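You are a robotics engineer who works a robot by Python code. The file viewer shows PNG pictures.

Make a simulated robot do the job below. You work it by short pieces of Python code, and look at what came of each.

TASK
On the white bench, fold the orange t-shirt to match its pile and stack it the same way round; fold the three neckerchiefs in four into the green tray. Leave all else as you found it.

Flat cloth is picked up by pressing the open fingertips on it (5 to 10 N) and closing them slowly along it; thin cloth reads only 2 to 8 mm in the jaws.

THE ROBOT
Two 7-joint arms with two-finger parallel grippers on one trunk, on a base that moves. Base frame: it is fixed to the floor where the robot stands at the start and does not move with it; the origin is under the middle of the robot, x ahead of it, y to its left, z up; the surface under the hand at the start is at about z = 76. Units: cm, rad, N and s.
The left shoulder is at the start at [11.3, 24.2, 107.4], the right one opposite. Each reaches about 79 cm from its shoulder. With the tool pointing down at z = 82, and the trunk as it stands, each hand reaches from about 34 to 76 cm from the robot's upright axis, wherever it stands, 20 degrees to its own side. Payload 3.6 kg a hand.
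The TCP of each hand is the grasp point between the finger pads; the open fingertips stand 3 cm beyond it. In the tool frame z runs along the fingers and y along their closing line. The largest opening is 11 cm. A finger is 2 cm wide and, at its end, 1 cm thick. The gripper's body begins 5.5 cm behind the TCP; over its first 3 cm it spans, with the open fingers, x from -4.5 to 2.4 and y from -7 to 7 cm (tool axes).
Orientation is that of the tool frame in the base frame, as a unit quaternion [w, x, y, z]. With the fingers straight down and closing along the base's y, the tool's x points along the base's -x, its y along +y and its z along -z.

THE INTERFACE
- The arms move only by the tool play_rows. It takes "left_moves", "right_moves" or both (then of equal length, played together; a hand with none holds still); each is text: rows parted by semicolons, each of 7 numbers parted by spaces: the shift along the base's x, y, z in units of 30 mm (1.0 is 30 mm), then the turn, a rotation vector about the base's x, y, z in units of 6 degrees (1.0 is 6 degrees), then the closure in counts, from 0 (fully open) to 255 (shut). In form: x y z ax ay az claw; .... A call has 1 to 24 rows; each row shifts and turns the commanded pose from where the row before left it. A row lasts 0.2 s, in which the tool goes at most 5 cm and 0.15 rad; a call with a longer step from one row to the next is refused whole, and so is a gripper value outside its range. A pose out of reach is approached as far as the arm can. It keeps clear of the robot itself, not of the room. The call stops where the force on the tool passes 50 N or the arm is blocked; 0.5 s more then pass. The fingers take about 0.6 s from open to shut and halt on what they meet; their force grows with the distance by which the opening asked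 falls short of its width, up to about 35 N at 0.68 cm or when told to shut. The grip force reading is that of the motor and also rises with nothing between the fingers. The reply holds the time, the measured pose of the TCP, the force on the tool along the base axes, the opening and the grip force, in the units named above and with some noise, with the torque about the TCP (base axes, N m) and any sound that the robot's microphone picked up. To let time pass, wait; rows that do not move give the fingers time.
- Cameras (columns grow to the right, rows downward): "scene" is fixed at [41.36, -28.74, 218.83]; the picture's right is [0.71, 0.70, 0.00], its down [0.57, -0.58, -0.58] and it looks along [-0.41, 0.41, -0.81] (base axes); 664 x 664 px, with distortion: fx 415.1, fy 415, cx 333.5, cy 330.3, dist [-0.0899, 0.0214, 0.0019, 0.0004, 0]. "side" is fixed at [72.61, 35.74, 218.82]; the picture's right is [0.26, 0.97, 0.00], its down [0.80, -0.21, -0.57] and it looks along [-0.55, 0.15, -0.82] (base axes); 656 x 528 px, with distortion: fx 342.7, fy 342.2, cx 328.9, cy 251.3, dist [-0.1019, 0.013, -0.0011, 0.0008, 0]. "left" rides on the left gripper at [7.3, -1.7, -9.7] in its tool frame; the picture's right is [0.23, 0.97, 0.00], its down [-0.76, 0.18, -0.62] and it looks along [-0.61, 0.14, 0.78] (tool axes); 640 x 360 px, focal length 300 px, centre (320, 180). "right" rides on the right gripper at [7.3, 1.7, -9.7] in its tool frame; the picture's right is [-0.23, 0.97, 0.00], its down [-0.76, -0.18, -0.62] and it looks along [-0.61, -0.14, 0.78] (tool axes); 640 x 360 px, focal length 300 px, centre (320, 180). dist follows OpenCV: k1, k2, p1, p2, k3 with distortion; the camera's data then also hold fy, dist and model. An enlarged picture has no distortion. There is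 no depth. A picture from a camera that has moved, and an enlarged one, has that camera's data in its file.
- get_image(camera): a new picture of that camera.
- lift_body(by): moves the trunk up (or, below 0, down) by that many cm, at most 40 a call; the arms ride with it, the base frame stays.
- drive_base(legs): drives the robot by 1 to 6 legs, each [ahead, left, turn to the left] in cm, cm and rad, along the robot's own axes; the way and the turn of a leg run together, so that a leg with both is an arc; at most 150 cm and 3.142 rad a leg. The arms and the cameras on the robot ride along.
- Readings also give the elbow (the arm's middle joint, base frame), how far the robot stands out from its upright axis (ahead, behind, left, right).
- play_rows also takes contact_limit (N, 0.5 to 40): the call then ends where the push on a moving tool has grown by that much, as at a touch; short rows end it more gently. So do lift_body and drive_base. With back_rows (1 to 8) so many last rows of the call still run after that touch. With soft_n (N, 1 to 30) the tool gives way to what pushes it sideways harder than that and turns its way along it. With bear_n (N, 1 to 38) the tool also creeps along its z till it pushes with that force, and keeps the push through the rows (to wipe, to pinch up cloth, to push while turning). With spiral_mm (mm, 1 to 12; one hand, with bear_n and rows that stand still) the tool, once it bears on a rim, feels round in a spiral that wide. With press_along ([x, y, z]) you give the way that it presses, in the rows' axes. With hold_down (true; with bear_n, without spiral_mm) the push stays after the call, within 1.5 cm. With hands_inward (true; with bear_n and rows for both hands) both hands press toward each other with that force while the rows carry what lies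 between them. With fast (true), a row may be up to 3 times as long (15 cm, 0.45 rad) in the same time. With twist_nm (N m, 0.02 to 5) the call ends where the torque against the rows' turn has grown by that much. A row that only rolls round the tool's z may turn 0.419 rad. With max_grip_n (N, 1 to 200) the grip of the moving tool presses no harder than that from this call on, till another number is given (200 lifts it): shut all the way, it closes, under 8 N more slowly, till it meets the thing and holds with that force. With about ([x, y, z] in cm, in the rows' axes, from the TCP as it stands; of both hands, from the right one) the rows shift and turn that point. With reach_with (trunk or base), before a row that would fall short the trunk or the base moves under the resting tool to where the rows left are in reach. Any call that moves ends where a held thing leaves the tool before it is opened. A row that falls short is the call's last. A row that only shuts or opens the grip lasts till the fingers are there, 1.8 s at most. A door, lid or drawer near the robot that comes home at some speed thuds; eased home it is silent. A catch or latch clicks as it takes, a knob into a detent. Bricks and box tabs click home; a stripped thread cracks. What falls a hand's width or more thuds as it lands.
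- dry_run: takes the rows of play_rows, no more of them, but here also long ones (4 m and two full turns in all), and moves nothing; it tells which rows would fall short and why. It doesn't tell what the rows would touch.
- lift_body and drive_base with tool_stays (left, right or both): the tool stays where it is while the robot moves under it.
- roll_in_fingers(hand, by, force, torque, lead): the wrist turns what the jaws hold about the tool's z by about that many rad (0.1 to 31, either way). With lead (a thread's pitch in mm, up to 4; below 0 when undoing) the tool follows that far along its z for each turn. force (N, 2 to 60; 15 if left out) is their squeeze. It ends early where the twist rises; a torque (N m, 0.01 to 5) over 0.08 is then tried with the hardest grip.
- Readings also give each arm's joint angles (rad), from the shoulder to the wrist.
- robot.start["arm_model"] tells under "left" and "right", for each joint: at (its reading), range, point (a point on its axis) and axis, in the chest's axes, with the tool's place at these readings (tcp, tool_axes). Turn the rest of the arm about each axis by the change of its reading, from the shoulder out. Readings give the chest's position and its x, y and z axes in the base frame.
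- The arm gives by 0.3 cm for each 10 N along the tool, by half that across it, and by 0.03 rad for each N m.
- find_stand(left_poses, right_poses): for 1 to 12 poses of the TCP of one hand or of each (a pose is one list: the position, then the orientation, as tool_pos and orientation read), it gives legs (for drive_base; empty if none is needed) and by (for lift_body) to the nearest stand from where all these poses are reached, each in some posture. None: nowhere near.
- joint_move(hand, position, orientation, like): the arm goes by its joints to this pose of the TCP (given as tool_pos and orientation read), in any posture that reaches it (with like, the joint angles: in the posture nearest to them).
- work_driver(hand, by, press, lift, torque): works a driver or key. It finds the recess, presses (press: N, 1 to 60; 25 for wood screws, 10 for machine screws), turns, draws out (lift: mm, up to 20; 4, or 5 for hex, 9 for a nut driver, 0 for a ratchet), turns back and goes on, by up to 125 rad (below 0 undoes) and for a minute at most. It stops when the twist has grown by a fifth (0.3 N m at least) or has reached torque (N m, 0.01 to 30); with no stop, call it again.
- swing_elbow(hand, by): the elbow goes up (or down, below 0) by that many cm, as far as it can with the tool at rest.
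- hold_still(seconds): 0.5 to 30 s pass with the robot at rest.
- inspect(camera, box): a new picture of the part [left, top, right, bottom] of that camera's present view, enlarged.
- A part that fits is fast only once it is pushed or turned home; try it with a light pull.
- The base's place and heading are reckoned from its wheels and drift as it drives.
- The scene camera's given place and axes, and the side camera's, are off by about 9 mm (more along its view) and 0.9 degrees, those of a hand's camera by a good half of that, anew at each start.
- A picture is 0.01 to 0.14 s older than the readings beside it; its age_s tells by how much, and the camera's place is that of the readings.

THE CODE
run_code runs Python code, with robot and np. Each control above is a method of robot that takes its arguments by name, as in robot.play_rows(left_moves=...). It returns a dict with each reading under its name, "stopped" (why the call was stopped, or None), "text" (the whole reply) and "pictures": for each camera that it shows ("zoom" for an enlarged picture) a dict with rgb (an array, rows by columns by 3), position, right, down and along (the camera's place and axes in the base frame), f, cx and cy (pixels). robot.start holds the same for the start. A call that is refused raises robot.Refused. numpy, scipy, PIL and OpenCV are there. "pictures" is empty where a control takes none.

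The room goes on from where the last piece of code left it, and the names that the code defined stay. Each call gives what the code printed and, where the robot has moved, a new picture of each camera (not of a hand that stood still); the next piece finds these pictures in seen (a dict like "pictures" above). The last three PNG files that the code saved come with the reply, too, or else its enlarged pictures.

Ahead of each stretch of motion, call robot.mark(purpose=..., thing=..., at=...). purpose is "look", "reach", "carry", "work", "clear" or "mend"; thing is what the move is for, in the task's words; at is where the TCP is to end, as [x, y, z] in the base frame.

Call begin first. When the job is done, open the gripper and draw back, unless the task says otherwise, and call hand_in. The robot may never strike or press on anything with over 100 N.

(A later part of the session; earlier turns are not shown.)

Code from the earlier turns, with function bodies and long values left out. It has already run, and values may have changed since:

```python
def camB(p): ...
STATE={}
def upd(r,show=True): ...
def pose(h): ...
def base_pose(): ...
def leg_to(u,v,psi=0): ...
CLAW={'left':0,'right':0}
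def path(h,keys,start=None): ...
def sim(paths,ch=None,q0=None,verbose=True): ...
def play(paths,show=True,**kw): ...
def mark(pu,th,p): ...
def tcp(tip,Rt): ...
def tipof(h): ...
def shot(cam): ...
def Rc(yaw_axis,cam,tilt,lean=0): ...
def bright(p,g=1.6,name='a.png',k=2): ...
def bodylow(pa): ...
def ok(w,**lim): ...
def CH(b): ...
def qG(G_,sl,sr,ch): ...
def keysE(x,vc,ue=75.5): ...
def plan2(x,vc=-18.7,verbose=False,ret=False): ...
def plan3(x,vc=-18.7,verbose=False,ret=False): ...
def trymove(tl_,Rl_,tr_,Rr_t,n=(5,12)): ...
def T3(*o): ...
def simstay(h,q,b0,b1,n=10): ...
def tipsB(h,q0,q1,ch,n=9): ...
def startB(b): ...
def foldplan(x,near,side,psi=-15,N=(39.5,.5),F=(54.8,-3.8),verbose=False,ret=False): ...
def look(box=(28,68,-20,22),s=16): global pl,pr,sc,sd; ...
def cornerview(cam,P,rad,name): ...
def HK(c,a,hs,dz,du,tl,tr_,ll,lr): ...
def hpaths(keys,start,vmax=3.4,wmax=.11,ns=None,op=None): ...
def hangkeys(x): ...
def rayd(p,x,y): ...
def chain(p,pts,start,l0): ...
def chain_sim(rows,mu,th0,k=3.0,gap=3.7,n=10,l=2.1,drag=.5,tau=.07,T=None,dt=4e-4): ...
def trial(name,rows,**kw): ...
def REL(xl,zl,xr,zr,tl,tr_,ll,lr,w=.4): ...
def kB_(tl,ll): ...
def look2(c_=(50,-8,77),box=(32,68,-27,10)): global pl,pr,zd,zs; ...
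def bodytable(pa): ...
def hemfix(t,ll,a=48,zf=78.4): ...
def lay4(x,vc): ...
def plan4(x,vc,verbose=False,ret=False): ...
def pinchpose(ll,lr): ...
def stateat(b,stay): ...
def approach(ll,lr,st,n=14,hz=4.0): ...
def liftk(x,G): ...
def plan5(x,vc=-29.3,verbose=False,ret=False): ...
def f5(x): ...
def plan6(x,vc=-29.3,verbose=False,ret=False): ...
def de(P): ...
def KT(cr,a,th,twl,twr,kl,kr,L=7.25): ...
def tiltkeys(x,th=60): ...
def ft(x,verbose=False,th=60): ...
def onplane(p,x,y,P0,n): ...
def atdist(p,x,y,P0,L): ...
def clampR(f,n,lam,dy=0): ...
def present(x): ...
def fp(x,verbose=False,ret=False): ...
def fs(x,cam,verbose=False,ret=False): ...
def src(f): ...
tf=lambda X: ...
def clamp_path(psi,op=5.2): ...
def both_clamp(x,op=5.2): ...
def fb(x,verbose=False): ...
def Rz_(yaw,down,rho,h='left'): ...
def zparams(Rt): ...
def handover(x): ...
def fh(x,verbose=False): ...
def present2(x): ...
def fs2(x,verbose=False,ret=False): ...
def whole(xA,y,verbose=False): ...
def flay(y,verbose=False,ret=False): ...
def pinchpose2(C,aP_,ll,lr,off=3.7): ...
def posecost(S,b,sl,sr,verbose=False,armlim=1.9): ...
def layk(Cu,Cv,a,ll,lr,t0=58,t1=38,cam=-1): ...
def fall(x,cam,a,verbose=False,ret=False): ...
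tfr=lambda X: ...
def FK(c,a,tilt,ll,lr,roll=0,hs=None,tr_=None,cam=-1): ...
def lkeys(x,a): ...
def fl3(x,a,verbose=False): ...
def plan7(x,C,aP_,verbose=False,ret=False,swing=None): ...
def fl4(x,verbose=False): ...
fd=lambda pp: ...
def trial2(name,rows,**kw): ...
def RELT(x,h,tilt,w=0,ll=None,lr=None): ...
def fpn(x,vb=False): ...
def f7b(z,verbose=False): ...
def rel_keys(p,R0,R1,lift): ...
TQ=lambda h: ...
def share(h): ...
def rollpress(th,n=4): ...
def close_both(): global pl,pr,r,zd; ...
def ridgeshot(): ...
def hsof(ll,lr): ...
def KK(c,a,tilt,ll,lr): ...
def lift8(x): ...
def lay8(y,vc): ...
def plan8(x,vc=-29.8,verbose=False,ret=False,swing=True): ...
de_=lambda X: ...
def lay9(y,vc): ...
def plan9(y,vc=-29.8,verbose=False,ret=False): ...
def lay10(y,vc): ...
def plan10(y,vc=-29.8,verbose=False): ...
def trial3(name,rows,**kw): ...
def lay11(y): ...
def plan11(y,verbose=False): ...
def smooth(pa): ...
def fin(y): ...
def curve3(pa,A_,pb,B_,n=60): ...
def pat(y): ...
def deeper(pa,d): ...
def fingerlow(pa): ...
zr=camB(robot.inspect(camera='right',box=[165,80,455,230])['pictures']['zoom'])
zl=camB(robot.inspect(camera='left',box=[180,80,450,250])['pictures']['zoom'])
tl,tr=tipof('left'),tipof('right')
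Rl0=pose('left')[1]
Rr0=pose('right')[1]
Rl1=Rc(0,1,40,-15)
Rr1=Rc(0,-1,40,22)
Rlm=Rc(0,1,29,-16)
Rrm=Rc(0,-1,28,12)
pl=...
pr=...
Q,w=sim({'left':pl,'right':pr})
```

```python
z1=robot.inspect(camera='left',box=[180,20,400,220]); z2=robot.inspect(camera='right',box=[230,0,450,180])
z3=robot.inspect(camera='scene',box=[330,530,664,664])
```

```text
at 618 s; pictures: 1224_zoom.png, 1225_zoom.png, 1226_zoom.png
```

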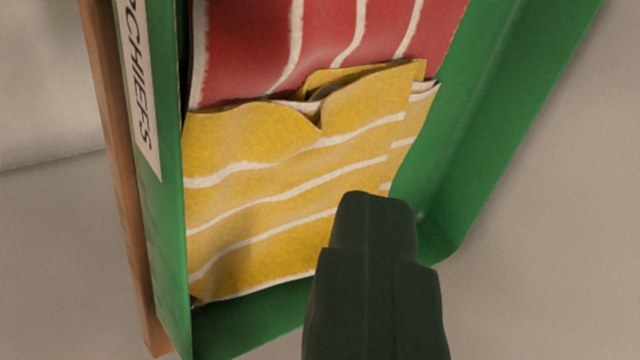

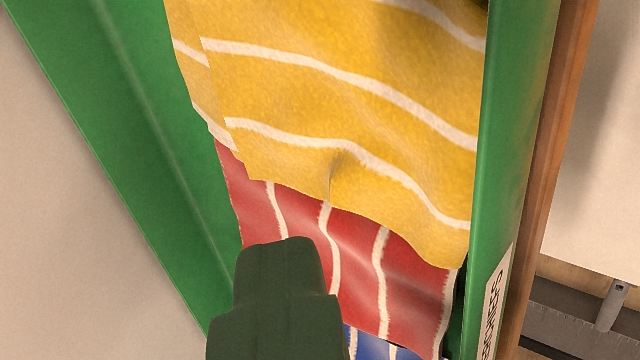

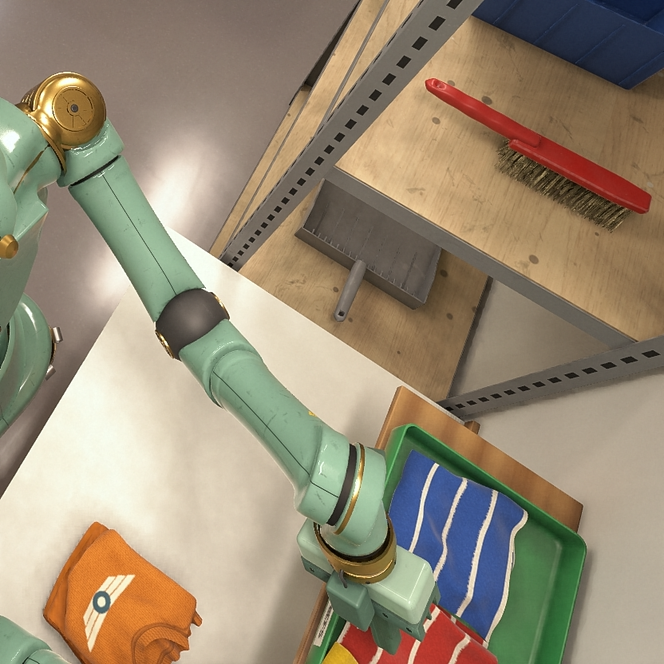

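```python
res=[]
for (lt,Rl) in [((60,-12,123),(0,1,45,-10)),((60,-10,122),(0,1,50,-10)),((60,-12,120),(0,1,50,-15)),((60,-8,122),(0,1,55,-10))]:
    Rl_=Rc(*Rl)
    pl=path('left',[(3,tcp((68,-18.5,124),Rc(0,1,43,-14)),Rc(0,1,43,-14),3),(5,tcp(lt,Rl_),Rl_,11)])
    for (rt,Rr) in [((60,-27,123),(0,-1,45,22)),((60,-25,123),(0,-1,52,22)),((60,-27,122),(0,-1,55,15))]:
        Rr_=Rc(*Rr)
        pr=path('right',[(3,tcp((68,-29,123.8),Rc(0,-1,43,22)),Rc(0,-1,43,22),3),(5,tcp(rt,Rr_),Rr_,11)])
        Q,w=sim({'left':pl,'right':pr},verbose=False)
        print(lt,Rl,rt,Rr,{k:v for k,v in w.items() if v[0]<{'jl':.15,'q4':.3,'step':.02,'turn':.001}.get(k.split('.')[-1],5)})
```

```text
(60, -12, 123) (0, 1, 45, -10) (60, -27, 123) (0, -1, 45, 22) {'l.torso': (-1.51, 8), 'l.camarm': (2.88, 2), 'l.jl': (-0.29, 8), 'r.wall': (1.29, 8), 'r.camarm': (2.01, 8)}
(60, -12, 123) (0, 1, 45, -10) (60, -25, 123) (0, -1, 52, 22) {'l.torso': (-1.51, 8), 'l.camarm': (2.88, 2), 'l.jl': (-0.29, 8), 'r.wall': (2.81, 6), 'r.camarm': (2.63, 8)}
(60, -12, 123) (0, 1, 45, -10) (60, -27, 122) (0, -1, 55, 15) {'l.torso': (-1.51, 8), 'l.camarm': (2.88, 2), 'l.jl': (-0.29, 8), 'r.wall': (2.15, 8), 'r.camarm': (2.32, 8)}
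(60, -10, 122) (0, 1, 50, -10) (60, -27, 123) (0, -1, 45, 22) {'l.torso': (-0.37, 8), 'l.camarm': (2.88, 2), 'l.jl': (-0.2, 8), 'r.wall': (1.29, 8), 'r.camarm': (2.01, 8)}
(60, -10, 122) (0, 1, 50, -10) (60, -25, 123) (0, -1, 52, 22) {'l.torso': (-0.37, 8), 'l.camarm': (2.88, 2), 'l.jl': (-0.2, 8), 'r.wall': (2.81, 6), 'r.camarm': (2.63, 8)}
(60, -10, 122) (0, 1, 50, -10) (60, -27, 122) (0, -1, 55, 15) {'l.torso': (-0.37, 8), 'l.camarm': (2.88, 2), 'l.jl': (-0.2, 8), 'r.wall': (2.15, 8), 'r.camarm': (2.32, 8)}
(60, -12, 120) (0, 1, 50, -15) (60, -27, 123) (0, -1, 45, 22) {'l.torso': (0.23, 8), 'l.camarm': (2.88, 2), 'l.jl': (-0.05, 8), 'r.wall': (1.29, 8), 'r.camarm': (2.01, 8)}
(60, -12, 120) (0, 1, 50, -15) (60, -25, 123) (0, -1, 52, 22) {'l.torso': (0.23, 8), 'l.camarm': (2.88, 2), 'l.jl': (-0.05, 8), 'r.wall': (2.81, 6), 'r.camarm': (2.63, 8)}
(60, -12, 120) (0, 1, 50, -15) (60, -27, 122) (0, -1, 55, 15) {'l.torso': (0.23, 8), 'l.camarm': (2.88, 2), 'l.jl': (-0.05, 8), 'r.wall': (2.15, 8), 'r.camarm': (2.32, 8)}
(60, -8, 122) (0, 1, 55, -10) (60, -27, 123) (0, -1, 45, 22) {'l.torso': (1.21, 8), 'l.camarm': (2.87, 2), 'l.jl': (-0.09, 8), 'r.wall': (1.29, 8), 'r.camarm': (2.01, 8)}
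(60, -8, 122) (0, 1, 55, -10) (60, -25, 123) (0, -1, 52, 22) {'l.torso': (1.21, 8), 'l.camarm': (2.87, 2), 'l.jl': (-0.09, 8), 'r.wall': (2.81, 6), 'r.camarm': (2.63, 8)}
(60, -8, 122) (0, 1, 55, -10) (60, -27, 122) (0, -1, 55, 15) {'l.torso': (1.21, 8), 'l.camarm': (2.87, 2), 'l.jl': (-0.09, 8), 'r.wall': (2.15, 8), 'r.camarm': (2.32, 8)}
at 618 s; pictures: none, as the robot has not moved
```

```python
print(base_pose(), STATE['robot x, y, heading'], STATE['stands out'])
for lt,Rl,rt,Rr in [((68,-16,124.5),(0,1,50,-15),(68,-27,124.5),(0,-1,50,22)),((67,-14,124),(0,1,52,-15),(67,-26,124),(0,-1,52,22)),((66,-13,124),(0,1,55,-15),(66,-25.5,124),(0,-1,55,22))]:
    Rl_=Rc(*Rl); Rr_=Rc(*Rr)
    pl=path('left',[(5,tcp(lt,Rl_),Rl_,11)]); pr=path('right',[(5,tcp(rt,Rr_),Rr_,11)])
    Q,w=sim({'left':pl,'right':pr}); print(ok(w),bodylow(pl),bodylow(pr))
```

```text
(np.float64(6.157302700838078), np.float64(-16.18756694040992), np.float64(-0.15282496193148398)) [8.64, -15.01, 0.006] [69.0, 30.0, 30.0, 31.0]
sim 5 rows {'l.camarm': (3.0, 2), 'r.wall': (4.2, 5), 'r.camarm': (3.77, 5)}
    left [ 1.14 -0.17 -0.21  1.77  0.98 -2.49 -0.27] sw 3
    right [ 1.27  0.05 -0.47  1.57  1.28 -1.96 -0.48] sw 24
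True 9.86 8.91
sim 5 rows {'l.camarm': (3.01, 1), 'r.wall': (4.27, 3), 'r.camarm': (3.71, 5)}
    left [ 1.08 -0.15 -0.19  1.88  1.   -2.52 -0.28] sw 2
    right [ 1.23  0.05 -0.49  1.65  1.24 -1.95 -0.46] sw 24
True 9.86 8.91
sim 5 rows {'l.camarm': (3.01, 1), 'r.wall': (4.12, 3), 'r.camarm': (3.72, 5)}
    left [ 1.03 -0.12 -0.2   1.97  1.   -2.51 -0.3 ] sw 3
    right [ 1.19  0.06 -0.5   1.73  1.2  -1.93 -0.46] sw 25
True 9.86 8.91
at 618 s; pictures: none, as the robot has not moved
```

```python
if ok(w):
    mark('clear','green tray',pl[-1][0])
    r=play({'left':pl,'right':pr})
```

```text
left joints allow a turn about the tool's z of : [3.142, -3.665]
   right joints allow a turn about the tool's z of : [3.665, -2.618]
l tcp [ 63.61 -12.25 125.64] z [ 0.79 -0.26 -0.56] y [ 0.58 -0.    0.82] open 11.0 grip 0.1 F [ 0.76 -0.32 -0.2 ] 
    q [ 1.03 -0.14 -0.19  1.97  1.   -2.52 -0.3 ] elb [ 41.  -2. 109.] camarm 3.2
r tcp [ 63.72 -26.59 125.64] z [ 0.76  0.38 -0.53] y [-0.57 -0.   -0.82] open 10.96 grip 0.0 F [ 0.3  -0.05 -0.4 ] 
    q [ 1.19  0.07 -0.51  1.73  1.2  -1.92 -0.45] elb [ 36. -46. 113.] camarm 3.7
at 619 s; pictures: scene, right, left, side
```

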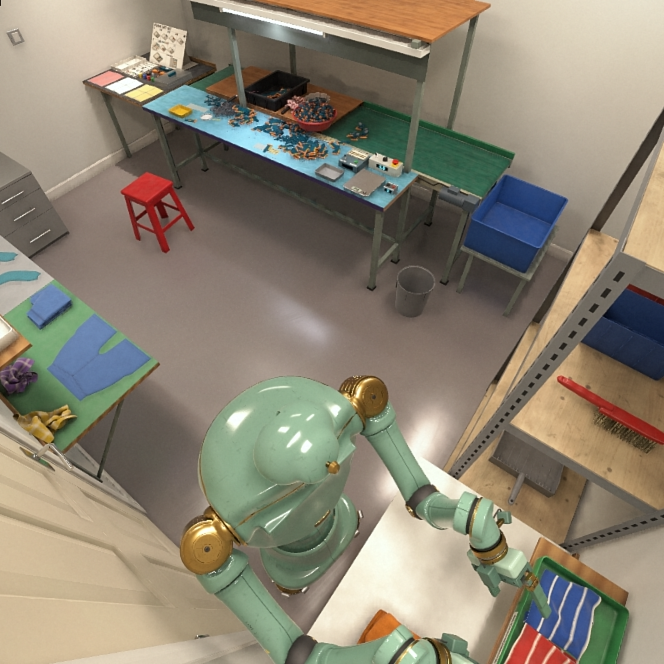

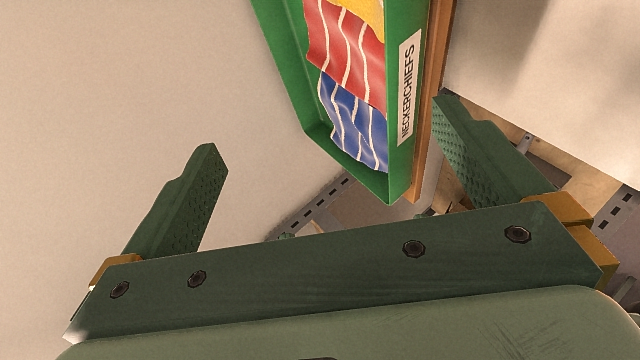

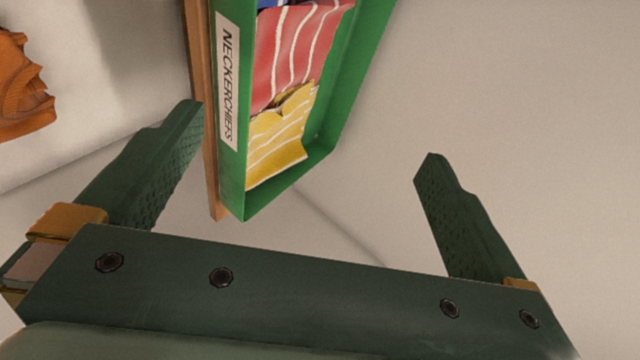

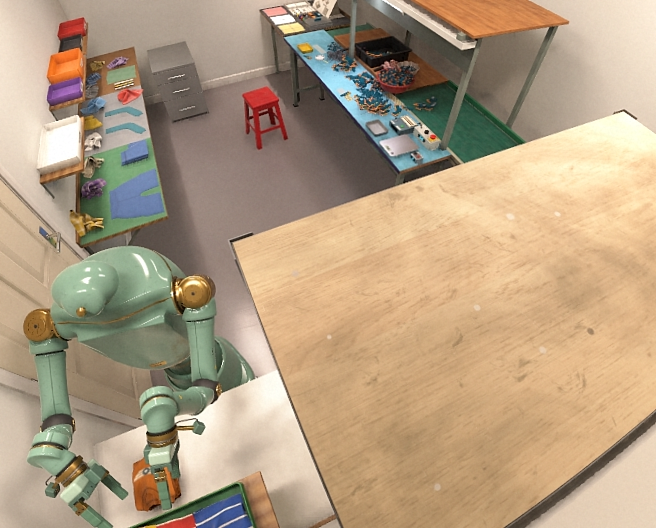

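```python
u0,v0,h0=base_pose(); leg=leg_to(u0-14,v0+6,h0); print(leg)
mark('clear','green tray',pose('left')[0]+np.array([-14,6,0]))
r=upd(robot.drive_base(legs=[leg])); print(r['stopped'],base_pose())
z3=robot.inspect(camera='scene',box=[330,530,664,664]); z4=robot.inspect(camera='side',box=[100,440,280,528])
pL=shot('left'); bright(pL,1.4,'a.png')
```

```text
[-14.750214303662643, 3.7988390326553665, 0.0]
l tcp [ 49.67  -6.44 125.57] z [ 0.79 -0.26 -0.56] y [ 0.58 -0.    0.82] open 11.0 grip 0.1 F [ 0.77 -0.23 -0.4 ] 
    q [ 1.03 -0.14 -0.19  1.97  1.   -2.52 -0.3 ] elb [ 27.   4. 109.] camarm 3.2
r tcp [ 49.81 -20.76 125.58] z [ 0.76  0.38 -0.53] y [-0.57 -0.   -0.82] open 10.96 grip 0.1 F [0.33 0.15 0.3 ] 
    q [ 1.2   0.07 -0.51  1.73  1.2  -1.92 -0.45] elb [ 22. -40. 113.] camarm 3.7
None (np.float64(-7.801819098816187), np.float64(-10.771653482606416), np.float64(-0.14982496193148398))
at 621 s; pictures: scene, right, left, side, a.png
```

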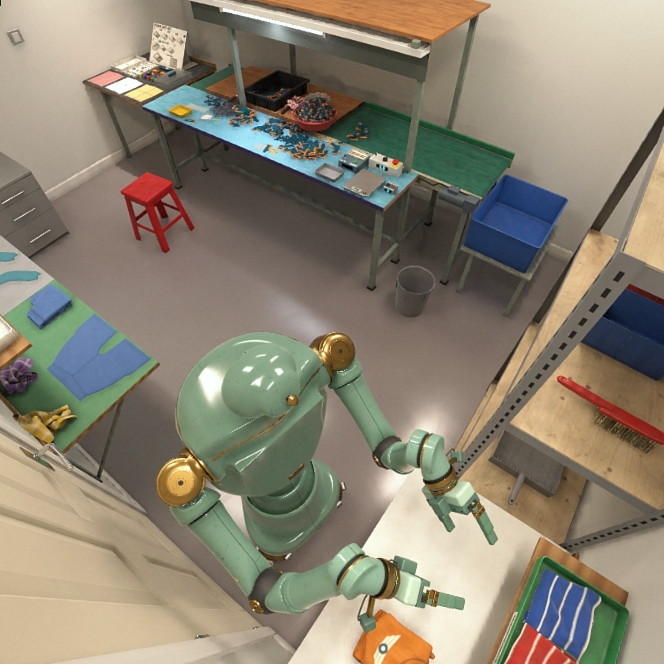

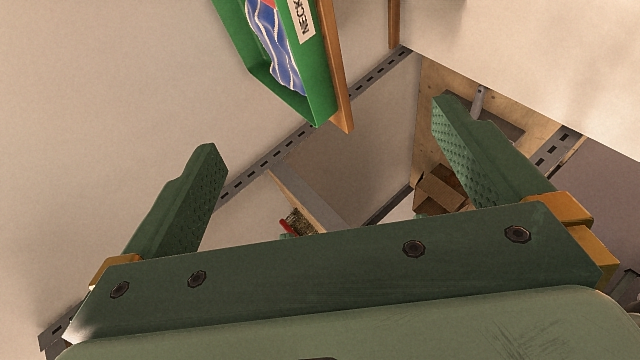

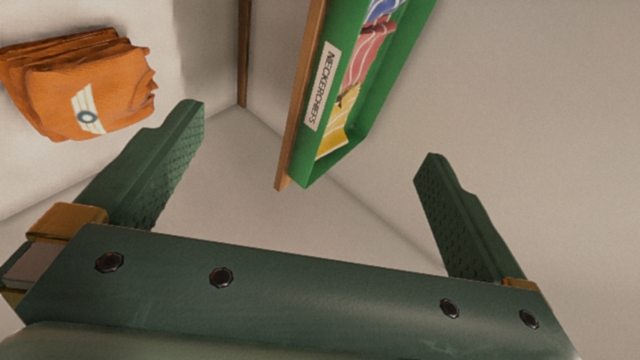

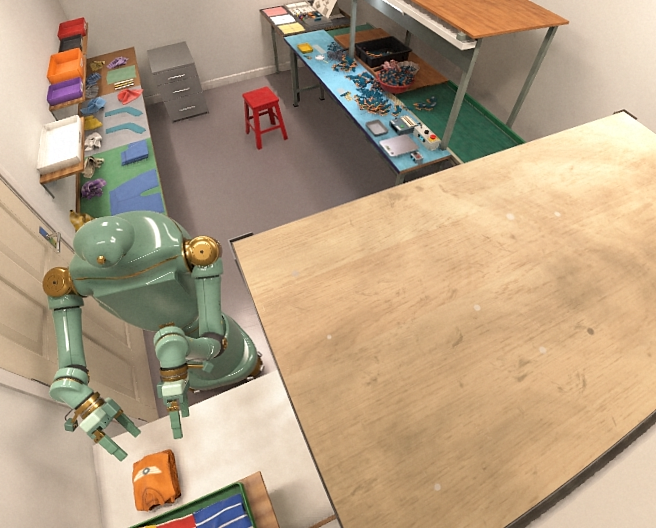

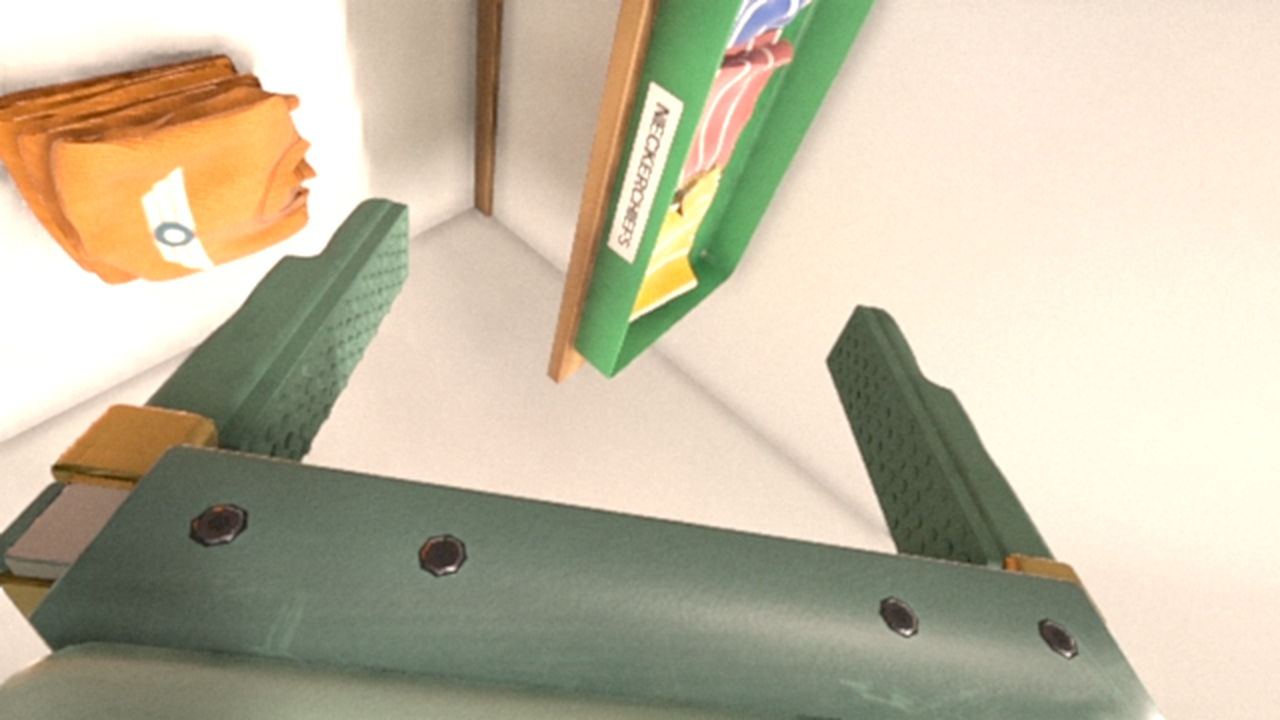

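```python
z1=robot.inspect(camera='side',box=[110,438,270,528]); z2=robot.inspect(camera='scene',box=[490,530,650,664]); z3=robot.inspect(camera='left',box=[0,10,220,160])
```

```text
at 621 s; pictures: 1234_zoom.png, 1235_zoom.png, 1236_zoom.png
```

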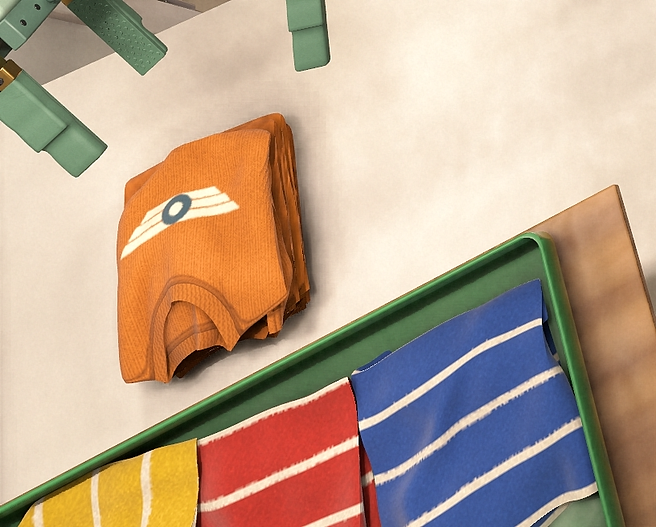

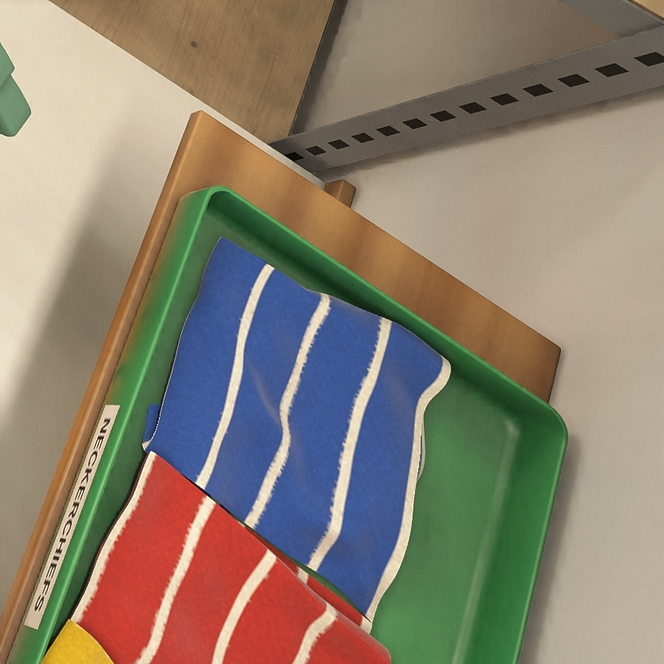

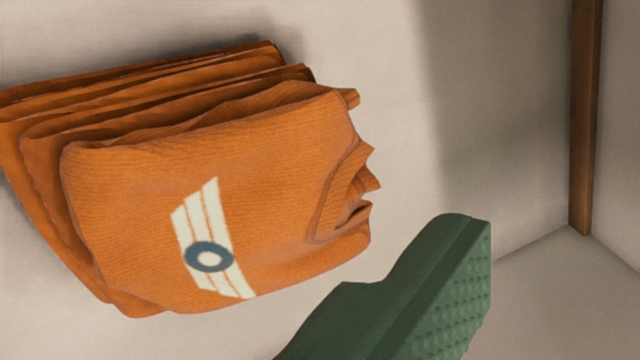

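Request:
hand_in()

```text
Handed in.
```

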